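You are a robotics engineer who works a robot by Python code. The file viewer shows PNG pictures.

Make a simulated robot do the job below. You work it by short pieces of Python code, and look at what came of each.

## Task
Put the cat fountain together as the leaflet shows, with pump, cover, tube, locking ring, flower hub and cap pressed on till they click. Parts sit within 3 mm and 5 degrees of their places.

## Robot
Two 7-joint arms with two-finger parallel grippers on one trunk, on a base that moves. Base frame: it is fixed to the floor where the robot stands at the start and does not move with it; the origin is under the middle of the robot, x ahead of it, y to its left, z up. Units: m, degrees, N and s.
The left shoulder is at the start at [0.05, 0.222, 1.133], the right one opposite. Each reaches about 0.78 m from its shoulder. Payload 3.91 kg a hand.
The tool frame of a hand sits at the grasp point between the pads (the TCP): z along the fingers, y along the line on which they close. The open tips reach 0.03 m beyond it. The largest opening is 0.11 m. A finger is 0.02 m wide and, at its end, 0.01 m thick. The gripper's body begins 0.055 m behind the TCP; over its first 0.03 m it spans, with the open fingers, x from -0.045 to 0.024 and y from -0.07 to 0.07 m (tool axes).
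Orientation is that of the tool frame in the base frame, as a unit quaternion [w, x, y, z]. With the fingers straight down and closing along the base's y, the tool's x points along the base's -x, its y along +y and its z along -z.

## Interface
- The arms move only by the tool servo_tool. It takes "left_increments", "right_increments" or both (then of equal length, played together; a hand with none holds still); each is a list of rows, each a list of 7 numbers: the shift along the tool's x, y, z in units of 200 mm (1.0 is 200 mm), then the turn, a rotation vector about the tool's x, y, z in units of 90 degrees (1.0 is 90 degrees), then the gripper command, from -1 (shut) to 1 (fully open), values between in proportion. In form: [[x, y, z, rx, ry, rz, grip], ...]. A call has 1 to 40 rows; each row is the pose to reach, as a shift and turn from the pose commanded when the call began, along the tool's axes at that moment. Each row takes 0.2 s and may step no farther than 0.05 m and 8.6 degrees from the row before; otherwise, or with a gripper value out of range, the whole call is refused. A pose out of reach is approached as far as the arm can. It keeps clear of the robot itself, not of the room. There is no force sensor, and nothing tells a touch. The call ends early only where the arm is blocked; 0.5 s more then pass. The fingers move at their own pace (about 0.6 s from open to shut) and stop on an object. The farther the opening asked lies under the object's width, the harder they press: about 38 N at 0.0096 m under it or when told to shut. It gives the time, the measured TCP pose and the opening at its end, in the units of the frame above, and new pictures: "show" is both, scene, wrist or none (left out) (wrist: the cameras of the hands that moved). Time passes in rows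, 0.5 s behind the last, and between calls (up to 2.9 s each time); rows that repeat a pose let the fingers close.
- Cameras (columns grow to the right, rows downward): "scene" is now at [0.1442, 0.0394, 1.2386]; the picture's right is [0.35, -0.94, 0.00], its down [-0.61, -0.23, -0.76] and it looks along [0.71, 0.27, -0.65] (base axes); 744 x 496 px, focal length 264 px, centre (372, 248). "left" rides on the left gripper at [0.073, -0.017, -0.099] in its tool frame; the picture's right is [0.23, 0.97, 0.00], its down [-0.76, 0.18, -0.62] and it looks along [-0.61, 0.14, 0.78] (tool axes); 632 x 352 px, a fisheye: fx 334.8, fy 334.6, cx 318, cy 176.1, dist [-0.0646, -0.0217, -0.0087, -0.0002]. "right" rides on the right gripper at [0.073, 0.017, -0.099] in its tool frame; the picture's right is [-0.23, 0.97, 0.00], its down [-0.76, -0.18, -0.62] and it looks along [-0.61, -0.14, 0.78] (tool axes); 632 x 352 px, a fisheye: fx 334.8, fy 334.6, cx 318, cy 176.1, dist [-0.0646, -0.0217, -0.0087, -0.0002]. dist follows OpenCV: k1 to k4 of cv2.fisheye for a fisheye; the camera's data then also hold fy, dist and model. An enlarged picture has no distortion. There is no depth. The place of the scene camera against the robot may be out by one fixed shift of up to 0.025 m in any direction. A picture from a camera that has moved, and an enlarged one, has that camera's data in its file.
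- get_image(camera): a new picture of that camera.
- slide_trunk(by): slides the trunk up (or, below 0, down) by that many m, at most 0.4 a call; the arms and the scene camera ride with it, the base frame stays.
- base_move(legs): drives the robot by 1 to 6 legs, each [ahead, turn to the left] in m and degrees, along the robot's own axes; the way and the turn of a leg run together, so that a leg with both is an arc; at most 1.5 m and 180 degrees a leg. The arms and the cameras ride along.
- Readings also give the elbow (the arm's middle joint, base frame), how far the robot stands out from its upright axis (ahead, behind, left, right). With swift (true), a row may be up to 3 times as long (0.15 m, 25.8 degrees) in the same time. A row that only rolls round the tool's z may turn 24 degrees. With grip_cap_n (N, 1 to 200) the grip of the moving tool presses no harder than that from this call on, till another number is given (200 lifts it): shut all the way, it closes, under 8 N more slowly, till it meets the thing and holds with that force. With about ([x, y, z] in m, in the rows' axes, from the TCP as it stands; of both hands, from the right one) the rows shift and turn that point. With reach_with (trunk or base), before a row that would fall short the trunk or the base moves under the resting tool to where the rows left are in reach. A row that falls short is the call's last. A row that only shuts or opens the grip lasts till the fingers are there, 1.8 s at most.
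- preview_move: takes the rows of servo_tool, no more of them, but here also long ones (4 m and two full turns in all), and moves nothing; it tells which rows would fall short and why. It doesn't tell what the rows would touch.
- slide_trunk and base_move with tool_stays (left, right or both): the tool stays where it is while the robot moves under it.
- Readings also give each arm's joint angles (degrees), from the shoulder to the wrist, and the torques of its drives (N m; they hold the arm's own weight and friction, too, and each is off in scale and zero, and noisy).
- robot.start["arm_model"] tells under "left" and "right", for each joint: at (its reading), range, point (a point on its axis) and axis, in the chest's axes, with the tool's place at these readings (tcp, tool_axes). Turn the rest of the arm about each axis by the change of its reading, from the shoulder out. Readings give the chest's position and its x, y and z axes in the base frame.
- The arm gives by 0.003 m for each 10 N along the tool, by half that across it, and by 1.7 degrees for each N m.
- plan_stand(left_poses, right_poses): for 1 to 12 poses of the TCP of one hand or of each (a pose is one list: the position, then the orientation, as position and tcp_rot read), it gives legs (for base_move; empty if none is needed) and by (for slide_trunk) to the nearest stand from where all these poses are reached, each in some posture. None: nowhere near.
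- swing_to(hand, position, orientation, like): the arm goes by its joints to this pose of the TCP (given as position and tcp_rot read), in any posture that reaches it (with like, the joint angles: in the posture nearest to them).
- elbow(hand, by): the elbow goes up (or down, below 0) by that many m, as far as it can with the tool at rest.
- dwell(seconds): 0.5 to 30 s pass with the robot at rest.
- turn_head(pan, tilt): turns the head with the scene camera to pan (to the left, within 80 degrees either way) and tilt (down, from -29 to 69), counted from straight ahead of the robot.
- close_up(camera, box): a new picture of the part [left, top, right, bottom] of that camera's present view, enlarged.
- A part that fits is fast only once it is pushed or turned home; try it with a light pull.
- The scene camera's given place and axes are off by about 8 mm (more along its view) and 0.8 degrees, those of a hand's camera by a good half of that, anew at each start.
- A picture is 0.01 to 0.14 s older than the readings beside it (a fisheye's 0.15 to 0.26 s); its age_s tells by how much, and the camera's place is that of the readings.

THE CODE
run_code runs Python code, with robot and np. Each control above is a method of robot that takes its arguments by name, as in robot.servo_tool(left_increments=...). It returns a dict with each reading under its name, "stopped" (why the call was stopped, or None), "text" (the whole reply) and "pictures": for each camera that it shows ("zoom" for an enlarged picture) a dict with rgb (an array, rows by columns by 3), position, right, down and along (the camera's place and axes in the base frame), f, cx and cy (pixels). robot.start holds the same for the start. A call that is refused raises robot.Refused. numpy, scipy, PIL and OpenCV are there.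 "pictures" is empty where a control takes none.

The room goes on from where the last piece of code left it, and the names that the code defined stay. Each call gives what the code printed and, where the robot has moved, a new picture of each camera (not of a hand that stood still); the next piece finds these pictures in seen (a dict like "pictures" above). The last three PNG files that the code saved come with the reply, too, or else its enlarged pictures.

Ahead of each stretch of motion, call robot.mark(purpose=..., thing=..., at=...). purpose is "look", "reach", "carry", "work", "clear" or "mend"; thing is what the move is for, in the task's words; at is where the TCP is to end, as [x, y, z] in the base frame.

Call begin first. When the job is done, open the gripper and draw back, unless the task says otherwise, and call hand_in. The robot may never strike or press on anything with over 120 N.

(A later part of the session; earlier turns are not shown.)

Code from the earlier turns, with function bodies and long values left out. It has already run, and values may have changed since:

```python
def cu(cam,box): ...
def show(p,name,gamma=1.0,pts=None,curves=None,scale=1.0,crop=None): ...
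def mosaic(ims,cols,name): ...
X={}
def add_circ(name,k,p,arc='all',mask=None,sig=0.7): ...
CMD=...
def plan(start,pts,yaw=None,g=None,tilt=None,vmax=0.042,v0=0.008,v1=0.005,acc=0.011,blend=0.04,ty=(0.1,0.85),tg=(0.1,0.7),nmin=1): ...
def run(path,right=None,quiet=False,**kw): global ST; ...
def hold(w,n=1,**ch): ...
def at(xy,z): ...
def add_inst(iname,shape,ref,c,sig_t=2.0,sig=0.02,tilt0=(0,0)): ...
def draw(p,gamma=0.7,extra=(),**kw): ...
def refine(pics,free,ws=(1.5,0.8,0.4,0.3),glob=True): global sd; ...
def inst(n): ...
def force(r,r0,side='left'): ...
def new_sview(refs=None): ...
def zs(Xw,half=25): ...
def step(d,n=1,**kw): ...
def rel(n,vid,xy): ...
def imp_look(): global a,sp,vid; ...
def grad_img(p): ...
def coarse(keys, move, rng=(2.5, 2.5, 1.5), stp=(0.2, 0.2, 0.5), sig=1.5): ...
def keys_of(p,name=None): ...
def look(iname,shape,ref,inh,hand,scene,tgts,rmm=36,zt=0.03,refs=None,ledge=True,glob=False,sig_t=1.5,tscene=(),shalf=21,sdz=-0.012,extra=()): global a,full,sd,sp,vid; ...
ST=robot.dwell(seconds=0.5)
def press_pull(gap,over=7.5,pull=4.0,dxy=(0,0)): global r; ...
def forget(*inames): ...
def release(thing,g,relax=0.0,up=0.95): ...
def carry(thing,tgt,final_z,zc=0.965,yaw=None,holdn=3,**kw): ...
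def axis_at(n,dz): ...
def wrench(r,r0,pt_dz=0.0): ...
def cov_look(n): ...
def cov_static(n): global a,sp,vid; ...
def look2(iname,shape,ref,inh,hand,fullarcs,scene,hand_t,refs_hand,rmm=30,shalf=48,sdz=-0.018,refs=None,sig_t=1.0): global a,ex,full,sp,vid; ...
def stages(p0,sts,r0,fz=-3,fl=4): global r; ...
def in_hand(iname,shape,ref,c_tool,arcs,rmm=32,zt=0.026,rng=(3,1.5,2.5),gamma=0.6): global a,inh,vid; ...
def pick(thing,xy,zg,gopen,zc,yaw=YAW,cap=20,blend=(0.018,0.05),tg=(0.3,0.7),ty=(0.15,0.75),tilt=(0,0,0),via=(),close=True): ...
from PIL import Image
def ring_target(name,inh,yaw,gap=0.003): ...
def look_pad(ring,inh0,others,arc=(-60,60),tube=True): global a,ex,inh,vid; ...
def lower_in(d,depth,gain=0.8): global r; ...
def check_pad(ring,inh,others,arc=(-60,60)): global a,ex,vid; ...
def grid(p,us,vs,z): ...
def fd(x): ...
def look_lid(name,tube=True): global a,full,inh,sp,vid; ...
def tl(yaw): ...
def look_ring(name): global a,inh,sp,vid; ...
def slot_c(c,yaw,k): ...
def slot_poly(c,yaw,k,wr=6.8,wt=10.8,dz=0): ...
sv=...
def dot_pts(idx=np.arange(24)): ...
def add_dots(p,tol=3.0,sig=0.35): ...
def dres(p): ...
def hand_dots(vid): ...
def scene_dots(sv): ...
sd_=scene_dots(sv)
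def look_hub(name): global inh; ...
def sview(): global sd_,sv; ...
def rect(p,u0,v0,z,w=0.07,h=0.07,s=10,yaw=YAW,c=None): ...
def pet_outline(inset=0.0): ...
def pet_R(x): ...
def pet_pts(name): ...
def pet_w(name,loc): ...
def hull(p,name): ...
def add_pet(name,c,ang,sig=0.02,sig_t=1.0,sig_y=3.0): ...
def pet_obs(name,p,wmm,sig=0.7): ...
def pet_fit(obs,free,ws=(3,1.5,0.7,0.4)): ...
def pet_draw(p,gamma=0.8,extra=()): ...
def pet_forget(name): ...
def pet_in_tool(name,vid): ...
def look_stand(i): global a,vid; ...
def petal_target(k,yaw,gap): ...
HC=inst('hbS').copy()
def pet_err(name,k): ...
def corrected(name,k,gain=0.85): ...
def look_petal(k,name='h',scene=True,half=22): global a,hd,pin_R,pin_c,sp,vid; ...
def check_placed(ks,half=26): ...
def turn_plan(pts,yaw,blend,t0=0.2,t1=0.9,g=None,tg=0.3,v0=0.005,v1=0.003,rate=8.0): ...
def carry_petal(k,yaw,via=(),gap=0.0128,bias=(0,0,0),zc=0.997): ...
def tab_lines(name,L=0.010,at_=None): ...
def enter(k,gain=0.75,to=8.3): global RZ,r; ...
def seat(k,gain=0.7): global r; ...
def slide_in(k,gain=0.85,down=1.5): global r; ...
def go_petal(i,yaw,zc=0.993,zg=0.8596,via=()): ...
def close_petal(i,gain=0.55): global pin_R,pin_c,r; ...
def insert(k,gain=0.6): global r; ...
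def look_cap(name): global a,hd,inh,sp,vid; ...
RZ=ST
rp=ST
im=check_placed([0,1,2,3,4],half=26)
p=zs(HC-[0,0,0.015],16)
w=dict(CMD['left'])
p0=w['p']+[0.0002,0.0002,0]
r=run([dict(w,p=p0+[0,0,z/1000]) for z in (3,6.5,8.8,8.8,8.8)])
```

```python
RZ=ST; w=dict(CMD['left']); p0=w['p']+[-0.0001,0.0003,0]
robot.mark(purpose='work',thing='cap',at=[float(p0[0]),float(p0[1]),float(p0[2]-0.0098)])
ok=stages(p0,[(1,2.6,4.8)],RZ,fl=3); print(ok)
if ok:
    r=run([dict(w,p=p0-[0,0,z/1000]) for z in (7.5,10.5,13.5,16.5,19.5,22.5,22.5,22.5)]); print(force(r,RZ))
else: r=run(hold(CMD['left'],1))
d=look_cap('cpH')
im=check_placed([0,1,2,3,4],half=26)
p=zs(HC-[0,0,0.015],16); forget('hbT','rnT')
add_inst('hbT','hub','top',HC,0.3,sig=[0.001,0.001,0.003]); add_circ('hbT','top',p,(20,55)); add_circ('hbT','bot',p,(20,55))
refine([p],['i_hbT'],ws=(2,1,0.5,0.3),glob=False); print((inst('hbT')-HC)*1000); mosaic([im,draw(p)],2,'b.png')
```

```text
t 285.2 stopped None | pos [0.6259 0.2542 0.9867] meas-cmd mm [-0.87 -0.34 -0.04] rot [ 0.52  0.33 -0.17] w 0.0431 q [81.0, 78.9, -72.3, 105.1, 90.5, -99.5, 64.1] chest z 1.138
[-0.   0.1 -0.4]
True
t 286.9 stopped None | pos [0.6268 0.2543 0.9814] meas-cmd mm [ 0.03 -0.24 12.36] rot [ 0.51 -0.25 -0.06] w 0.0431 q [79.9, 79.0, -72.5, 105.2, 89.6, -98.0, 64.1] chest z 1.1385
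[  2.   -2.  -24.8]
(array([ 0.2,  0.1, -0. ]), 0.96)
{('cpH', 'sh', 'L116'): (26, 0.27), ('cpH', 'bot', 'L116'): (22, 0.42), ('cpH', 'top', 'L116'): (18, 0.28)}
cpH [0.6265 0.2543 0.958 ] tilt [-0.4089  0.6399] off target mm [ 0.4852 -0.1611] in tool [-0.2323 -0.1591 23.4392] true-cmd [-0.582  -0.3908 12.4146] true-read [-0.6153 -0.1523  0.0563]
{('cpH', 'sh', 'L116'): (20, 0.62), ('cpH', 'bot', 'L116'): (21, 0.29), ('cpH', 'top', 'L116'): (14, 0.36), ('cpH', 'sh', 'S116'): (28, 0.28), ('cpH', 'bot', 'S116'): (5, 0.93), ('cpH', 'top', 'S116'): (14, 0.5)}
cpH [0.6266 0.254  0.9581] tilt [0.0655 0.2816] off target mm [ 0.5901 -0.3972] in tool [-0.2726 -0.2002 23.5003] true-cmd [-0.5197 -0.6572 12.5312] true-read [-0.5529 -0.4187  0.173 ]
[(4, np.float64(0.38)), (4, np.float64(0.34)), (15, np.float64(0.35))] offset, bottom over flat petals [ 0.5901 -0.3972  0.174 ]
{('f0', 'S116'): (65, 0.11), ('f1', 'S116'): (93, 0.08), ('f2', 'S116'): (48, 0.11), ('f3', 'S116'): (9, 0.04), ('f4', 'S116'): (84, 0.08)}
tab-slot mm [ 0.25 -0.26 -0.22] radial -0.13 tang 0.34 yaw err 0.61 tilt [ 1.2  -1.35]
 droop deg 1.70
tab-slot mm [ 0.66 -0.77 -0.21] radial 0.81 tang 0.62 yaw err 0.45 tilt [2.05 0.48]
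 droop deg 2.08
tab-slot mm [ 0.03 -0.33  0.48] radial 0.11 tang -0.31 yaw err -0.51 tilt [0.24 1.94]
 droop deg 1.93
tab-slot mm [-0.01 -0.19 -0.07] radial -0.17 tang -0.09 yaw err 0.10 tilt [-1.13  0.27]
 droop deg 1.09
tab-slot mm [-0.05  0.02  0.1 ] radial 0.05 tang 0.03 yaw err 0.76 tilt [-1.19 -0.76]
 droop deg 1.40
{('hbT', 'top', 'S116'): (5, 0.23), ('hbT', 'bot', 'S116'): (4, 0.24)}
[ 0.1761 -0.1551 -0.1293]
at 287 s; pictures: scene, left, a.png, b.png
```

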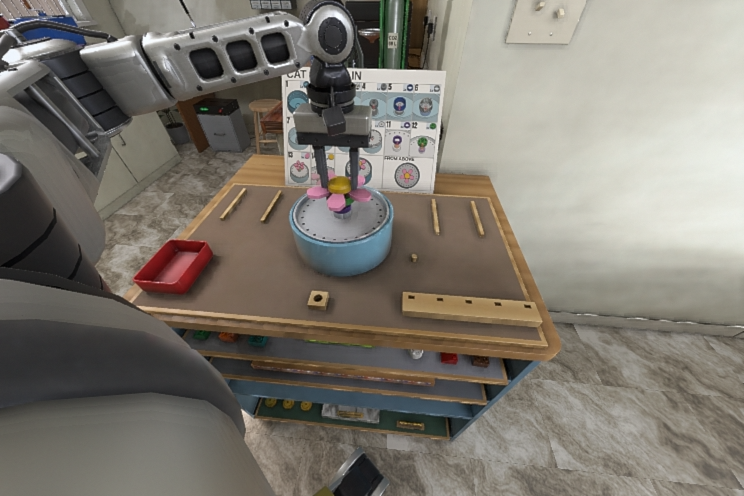

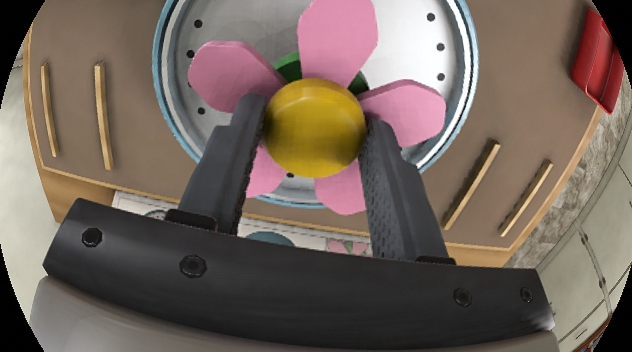

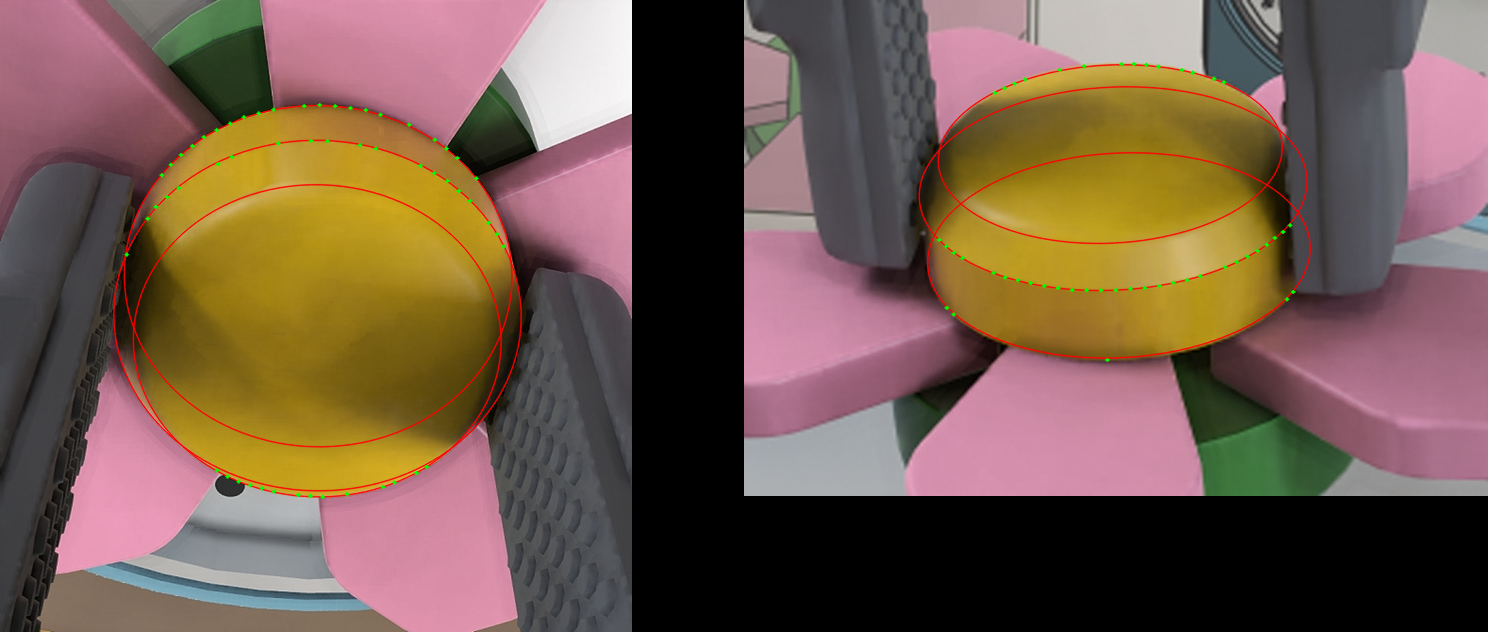

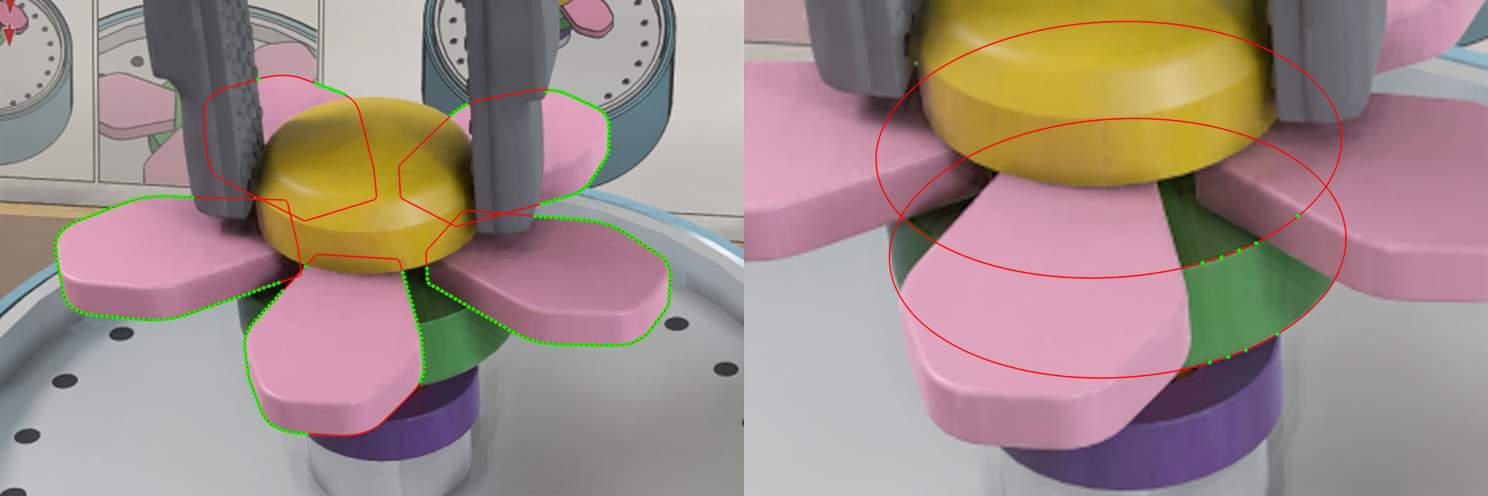

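```python
rp=ST; w=dict(CMD['left'])
r=run([dict(w,p=w['p']+[-0.0001,0.0002,z/1000]) for z in (4.5,8.5,11,12.0,12.0,12.0)]); print('pull',force(r,RZ),(r['left_position'][2]-rp['left_position'][2])*1000)
d=look_cap('cpI')
```

```text
t 288.2 stopped None | pos [0.6272 0.2546 0.9815] meas-cmd mm [ 0.53 -0.14  0.46] rot [ 0.32  0.18 -0.06] w 0.0431 q [79.9, 78.9, -72.2, 105.2, 90.0, -98.4, 64.1] chest z 1.1378
pull [0.  0.2 0.2] 0.09999999999998899
(array([ 0.1,  0.1, -0. ]), 0.96)
{('cpI', 'sh', 'L117'): (27, 0.33), ('cpI', 'bot', 'L117'): (19, 0.33), ('cpI', 'top', 'L117'): (17, 0.21)}
cpI [0.6267 0.2545 0.9582] tilt [-0.4084  0.9383] off target mm [0.6402 0.1135] in tool [-0.2111 -0.1429 23.3607] true-cmd [-0.1527 -0.267   0.4753] true-read [-0.686  -0.1285  0.0171]
{('cpI', 'sh', 'L117'): (22, 0.61), ('cpI', 'bot', 'L117'): (22, 0.33), ('cpI', 'top', 'L117'): (17, 0.36), ('cpI', 'sh', 'S117'): (24, 0.23), ('cpI', 'bot', 'S117'): (7, 1.44), ('cpI', 'top', 'S117'): (13, 0.49)}
cpI [0.6268 0.2544 0.9581] tilt [0.0924 0.5813] off target mm [ 0.7556 -0.0654] in tool [-0.2692 -0.1633 23.4881] true-cmd [-0.0858 -0.4939  0.5598] true-read [-0.6191 -0.3554  0.1016]
[(4, np.float64(0.2)), (4, np.float64(0.2)), (15, np.float64(0.27))] offset, bottom over flat petals [ 0.7556 -0.0654  0.2127]
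at 288 s; pictures: scene, a.png
```

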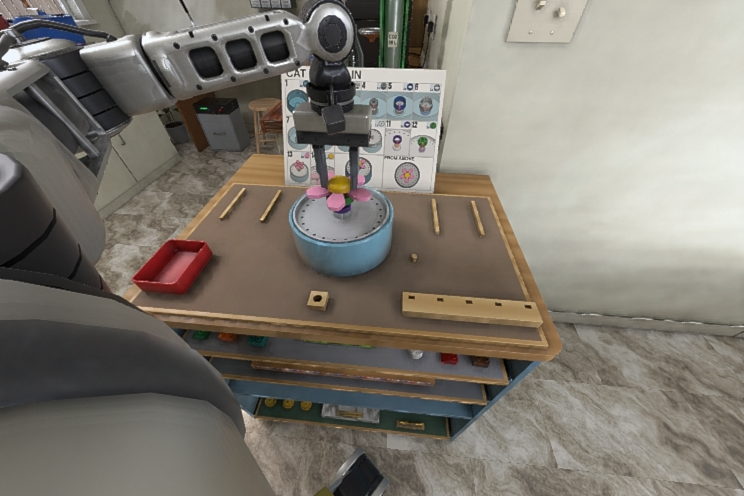

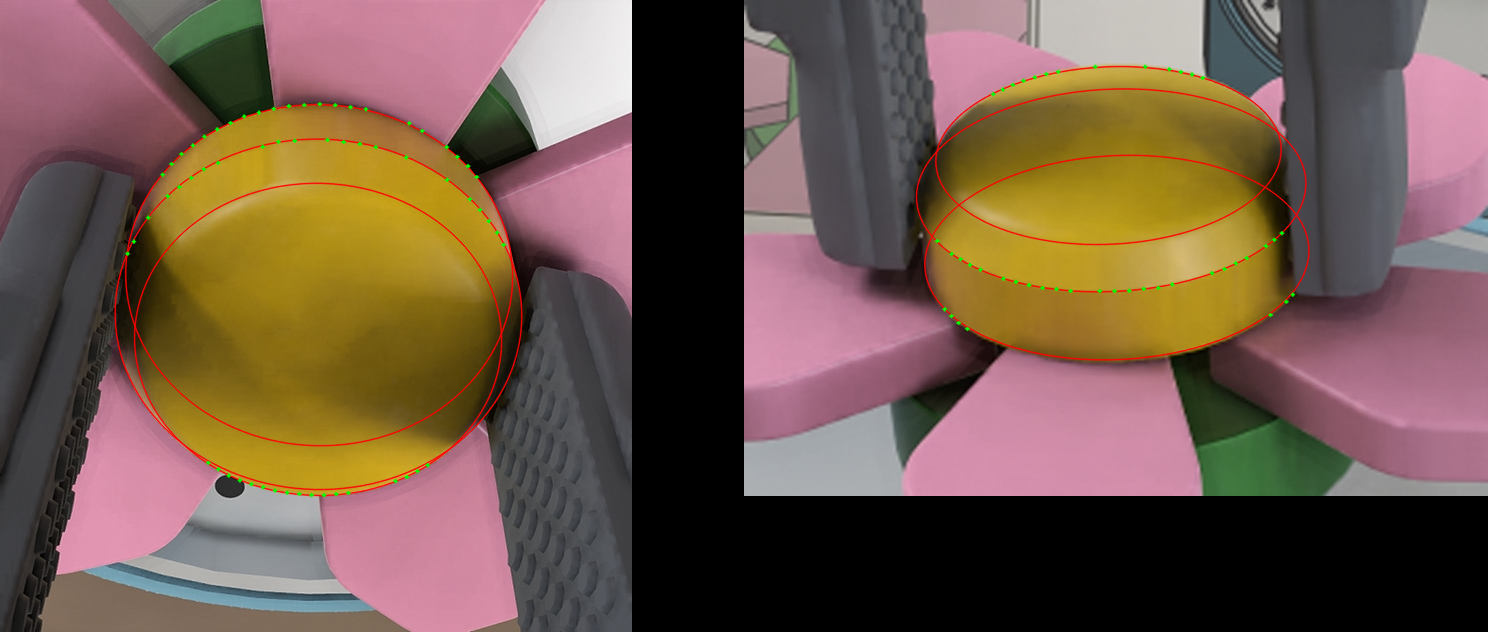

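```python
rb=ST; w=dict(CMD['left'])
r=run([dict(w,p=w['p']+[0,0,z/1000]) for z in (0.5,1.0,1.0,1.0)]); print('pull',force(r,RZ),force(r,rb),(r['left_position'][2]-rb['left_position'][2])*1000)
d=look_cap('cpJ')
```

```text
t 289.1 stopped None | pos [0.627  0.2545 0.9815] meas-cmd mm [ 0.33 -0.24 -0.54] rot [ 0.32  0.18 -0.06] w 0.0431 q [79.9, 78.9, -72.2, 105.3, 90.0, -98.5, 64.2] chest z 1.1378
pull [-0.7  0.1  3. ] [-0.8 -0.1  2.8] 0.0
(array([ 0.1,  0.1, -0. ]), 0.97)
{('cpJ', 'sh', 'L118'): (27, 0.33), ('cpJ', 'bot', 'L118'): (23, 0.38), ('cpJ', 'top', 'L118'): (16, 0.16)}
cpJ [0.6264 0.2544 0.9581] tilt [-0.2338  0.8789] off target mm [ 0.3578 -0.0703] in tool [-0.2025 -0.1477 23.362 ] true-cmd [-0.4206 -0.4432 -0.5413] true-read [-0.7539 -0.2047  0.0005]
{('cpJ', 'sh', 'L118'): (19, 0.9), ('cpJ', 'bot', 'L118'): (22, 0.27), ('cpJ', 'top', 'L118'): (16, 0.57), ('cpJ', 'sh', 'S118'): (21, 0.27), ('cpJ', 'bot', 'S118'): (5, 1.12), ('cpJ', 'top', 'S118'): (14, 0.52)}
cpJ [0.6265 0.2541 0.9582] tilt [0.0974 0.3267] off target mm [ 0.479  -0.2938] in tool [-0.2251 -0.1718 23.4248] true-cmd [-0.3058 -0.7035 -0.4358] true-read [-0.6391 -0.465   0.106 ]
[(4, np.float64(0.17)), (4, np.float64(0.21)), (15, np.float64(0.27))] offset, bottom over flat petals [ 0.479  -0.2938  0.2804]
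at 289 s; pictures: scene, a.png
```

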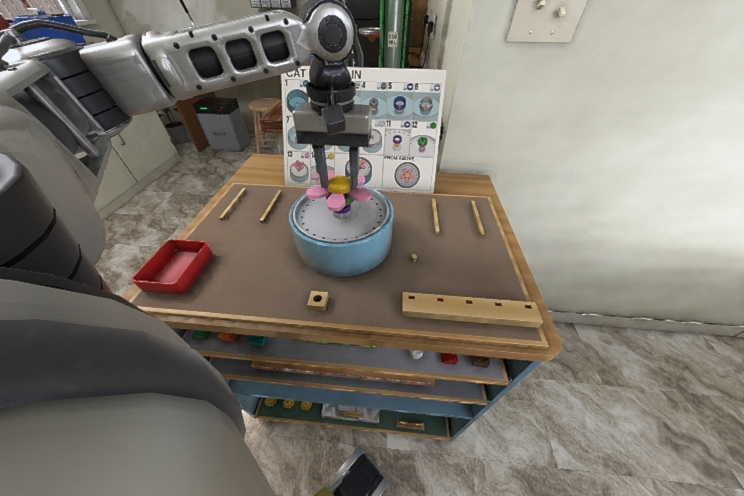

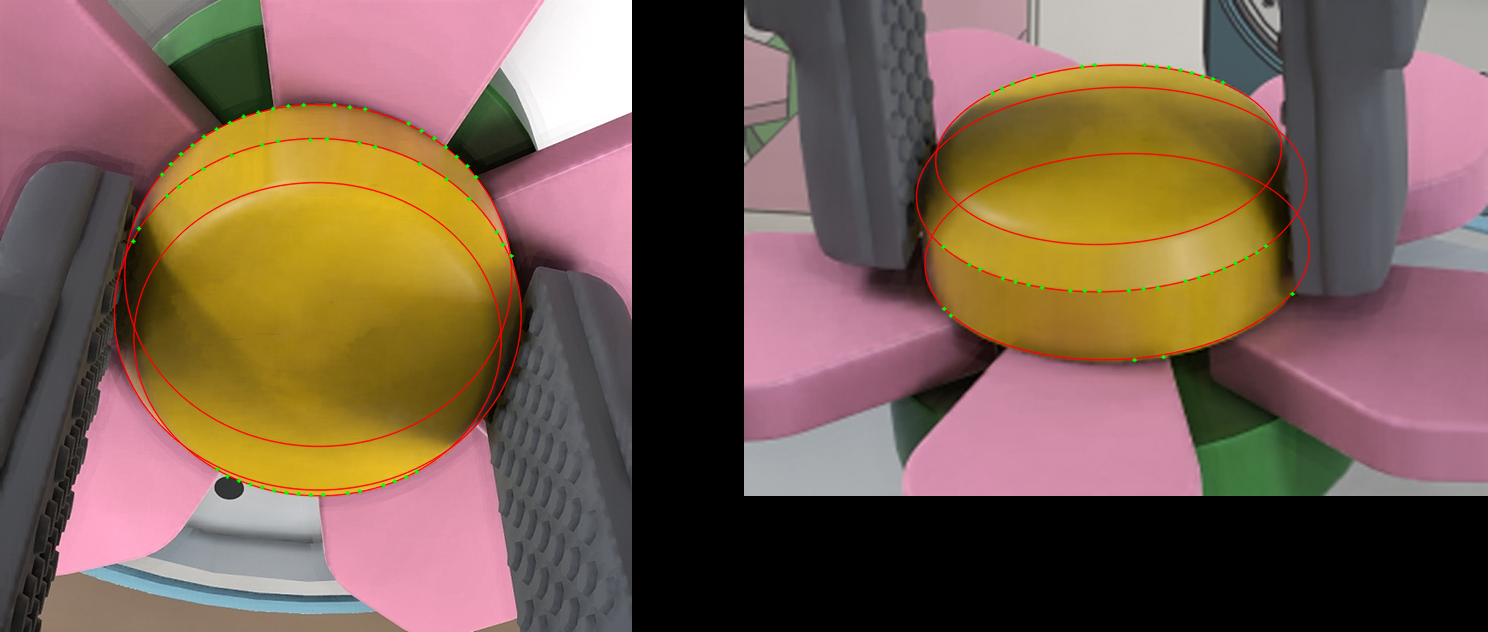

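```python
end=np.array([0.47,0.38,1.07])
robot.mark(purpose='clear',thing='cap',at=[float(v) for v in end])
w=dict(CMD['left']); w['p']=w['p']-[0,0,0.001]
r=run([dict(w),dict(w,g=0.062)],quiet=True)
path=plan(CMD['left'],[at(CMD['left']['p'],1.045),end],g=0.11,tg=(0.3,1),tilt=[0,0,0],blend=0.035,v0=0.008,v1=0.005)
r=run(path+hold(path[-1],1))
im=check_placed([0,1,2,3,4],half=26)
p=zs(HC+[0,0,0.004],16); forget('hbT')
add_inst('hbT','hub','top',HC,0.3,sig=[0.001,0.001,0.003]); add_circ('hbT','top',p,(20,55)); add_circ('hbT','bot',p,(20,55))
add_inst('cpS','cap','sh',at(HC,0.9581),1.5,sig=[0.0006,0.0006,0.002])
for k,ar in [('sh',(-85,85)),('bot',(-75,75)),('top',(125,235))]: add_circ('cpS',k,p,ar)
refine([p],['i_hbT','i_cpS'],ws=(1.5,0.8,0.5,0.3),glob=False); print('hub',(inst('hbT')-HC)*1000,'cap',(inst('cpS')-at(HC,0.9581))*1000,np.degrees(X['i_cpS'][3:]),dres(sd_),X['v_'+sv][:3]*1000)
mosaic([im,draw(p,0.9)],2,'a.png')
ov=cu('scene',[270,125,450,280]); Image.fromarray(show(ov,None,0.95,scale=1.8)).save('b.png')
```

```text
t 292.3 stopped None | pos [0.4689 0.379  1.0698] meas-cmd mm [-1.1 -1.  -0.2] rot [ 0.07  0.25 -0.17] w 0.1101 q [79.7, 117.7, -56.8, 120.8, 107.1, -108.0, 45.2] chest z 1.1343
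{('f0', 'S118'): (66, 0.12), ('f1', 'S118'): (95, 0.08), ('f2', 'S118'): (70, 0.1), ('f3', 'S118'): (32, 0.11), ('f4', 'S118'): (96, 0.07)}
tab-slot mm [ 0.01  0.13 -0.15] radial -0.06 tang -0.12 yaw err 0.42 tilt [ 1.29 -1.69]
 droop deg 2.05
tab-slot mm [ 0.43 -0.35 -0.04] radial 0.37 tang 0.41 yaw err 0.55 tilt [1.88 0.17]
 droop deg 1.89
tab-slot mm [-0.03 -0.01  0.61] radial -0.03 tang -0.02 yaw err -0.06 tilt [0.3  1.84]
 droop deg 1.86
tab-slot mm [-0.22  0.07  0.42] radial -0.06 tang 0.22 yaw err 0.35 tilt [-1.38  1.23]
 droop deg 1.82
tab-slot mm [-0.37  0.4   0.14] radial 0.54 tang 0.03 yaw err 0.68 tilt [-1.57 -1.11]
 droop deg 1.91
{('hbT', 'top', 'S118'): (5, 0.25), ('hbT', 'bot', 'S118'): (5, 0.45), ('cpS', 'sh', 'S118'): (20, 0.38), ('cpS', 'bot', 'S118'): (15, 0.83), ('cpS', 'top', 'S118'): (17, 0.38)}
hub [-0.421   0.2784  0.0485] cap [-0.3939 -0.3728  0.5826] [-0.02    0.0867] (13, np.float64(0.12)) [-0.0426  0.1548  1.5821]
at 292 s; pictures: scene, left, a.png, b.png
```

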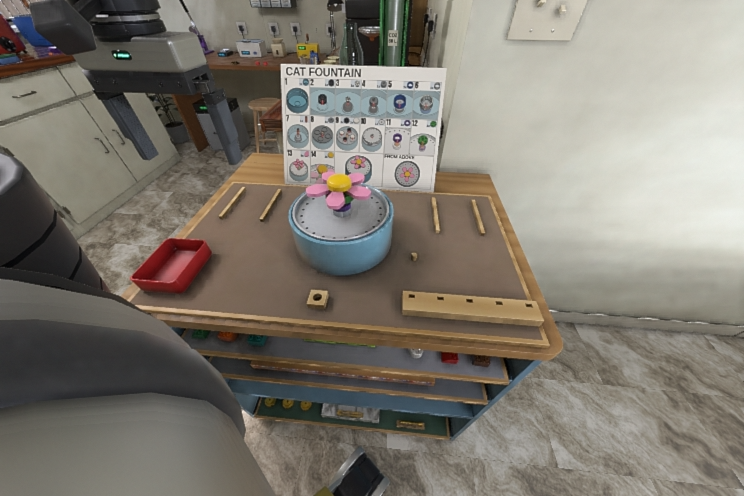

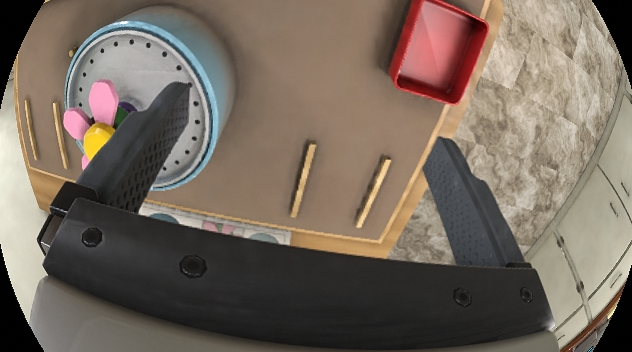

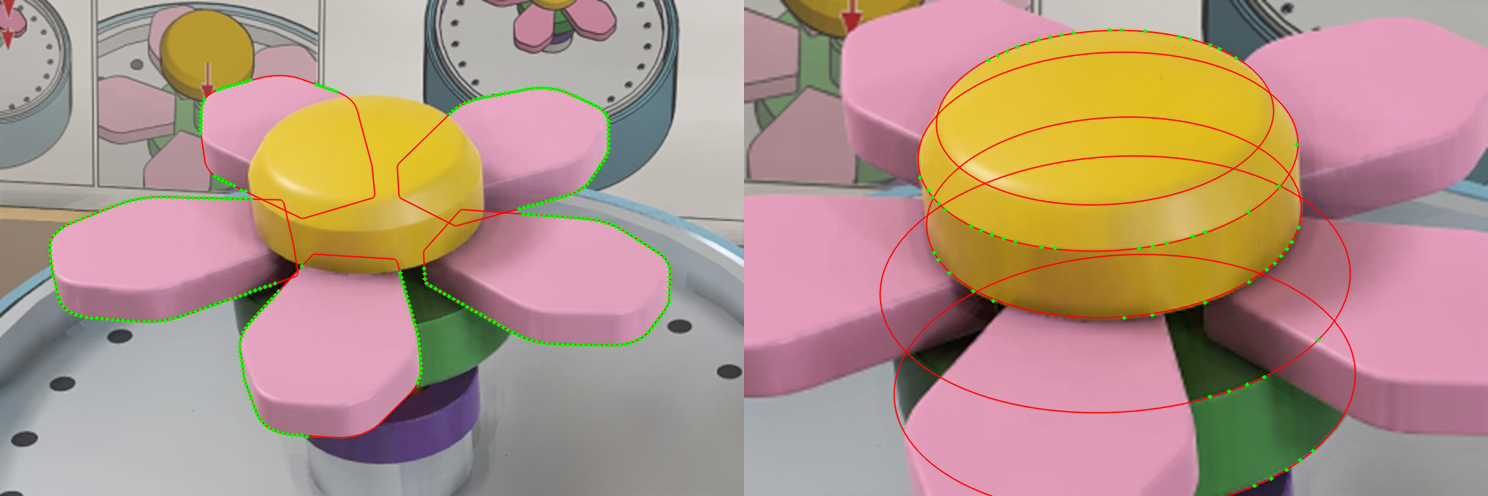

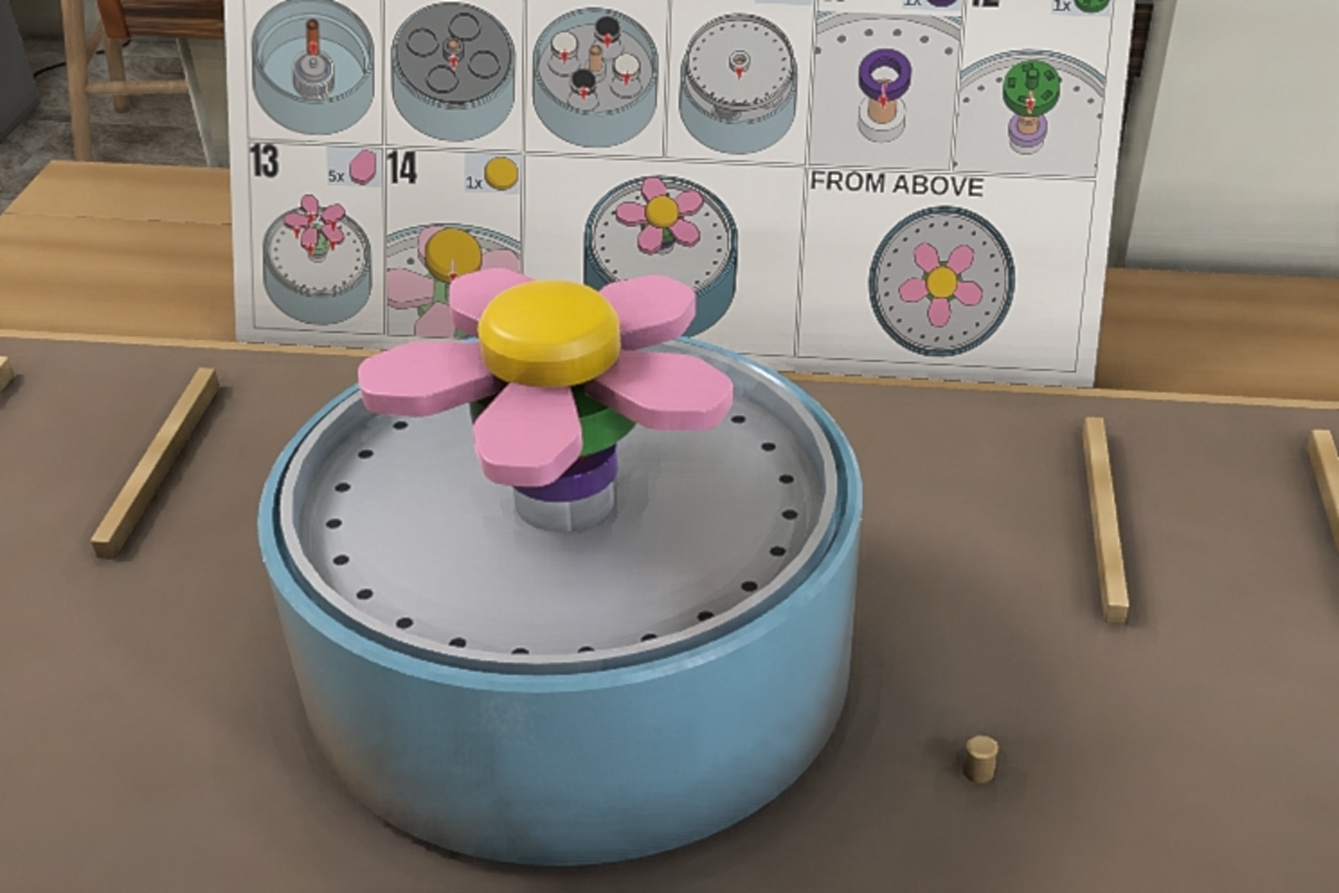

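Request:
hand_in()

```text
Handed in.
```

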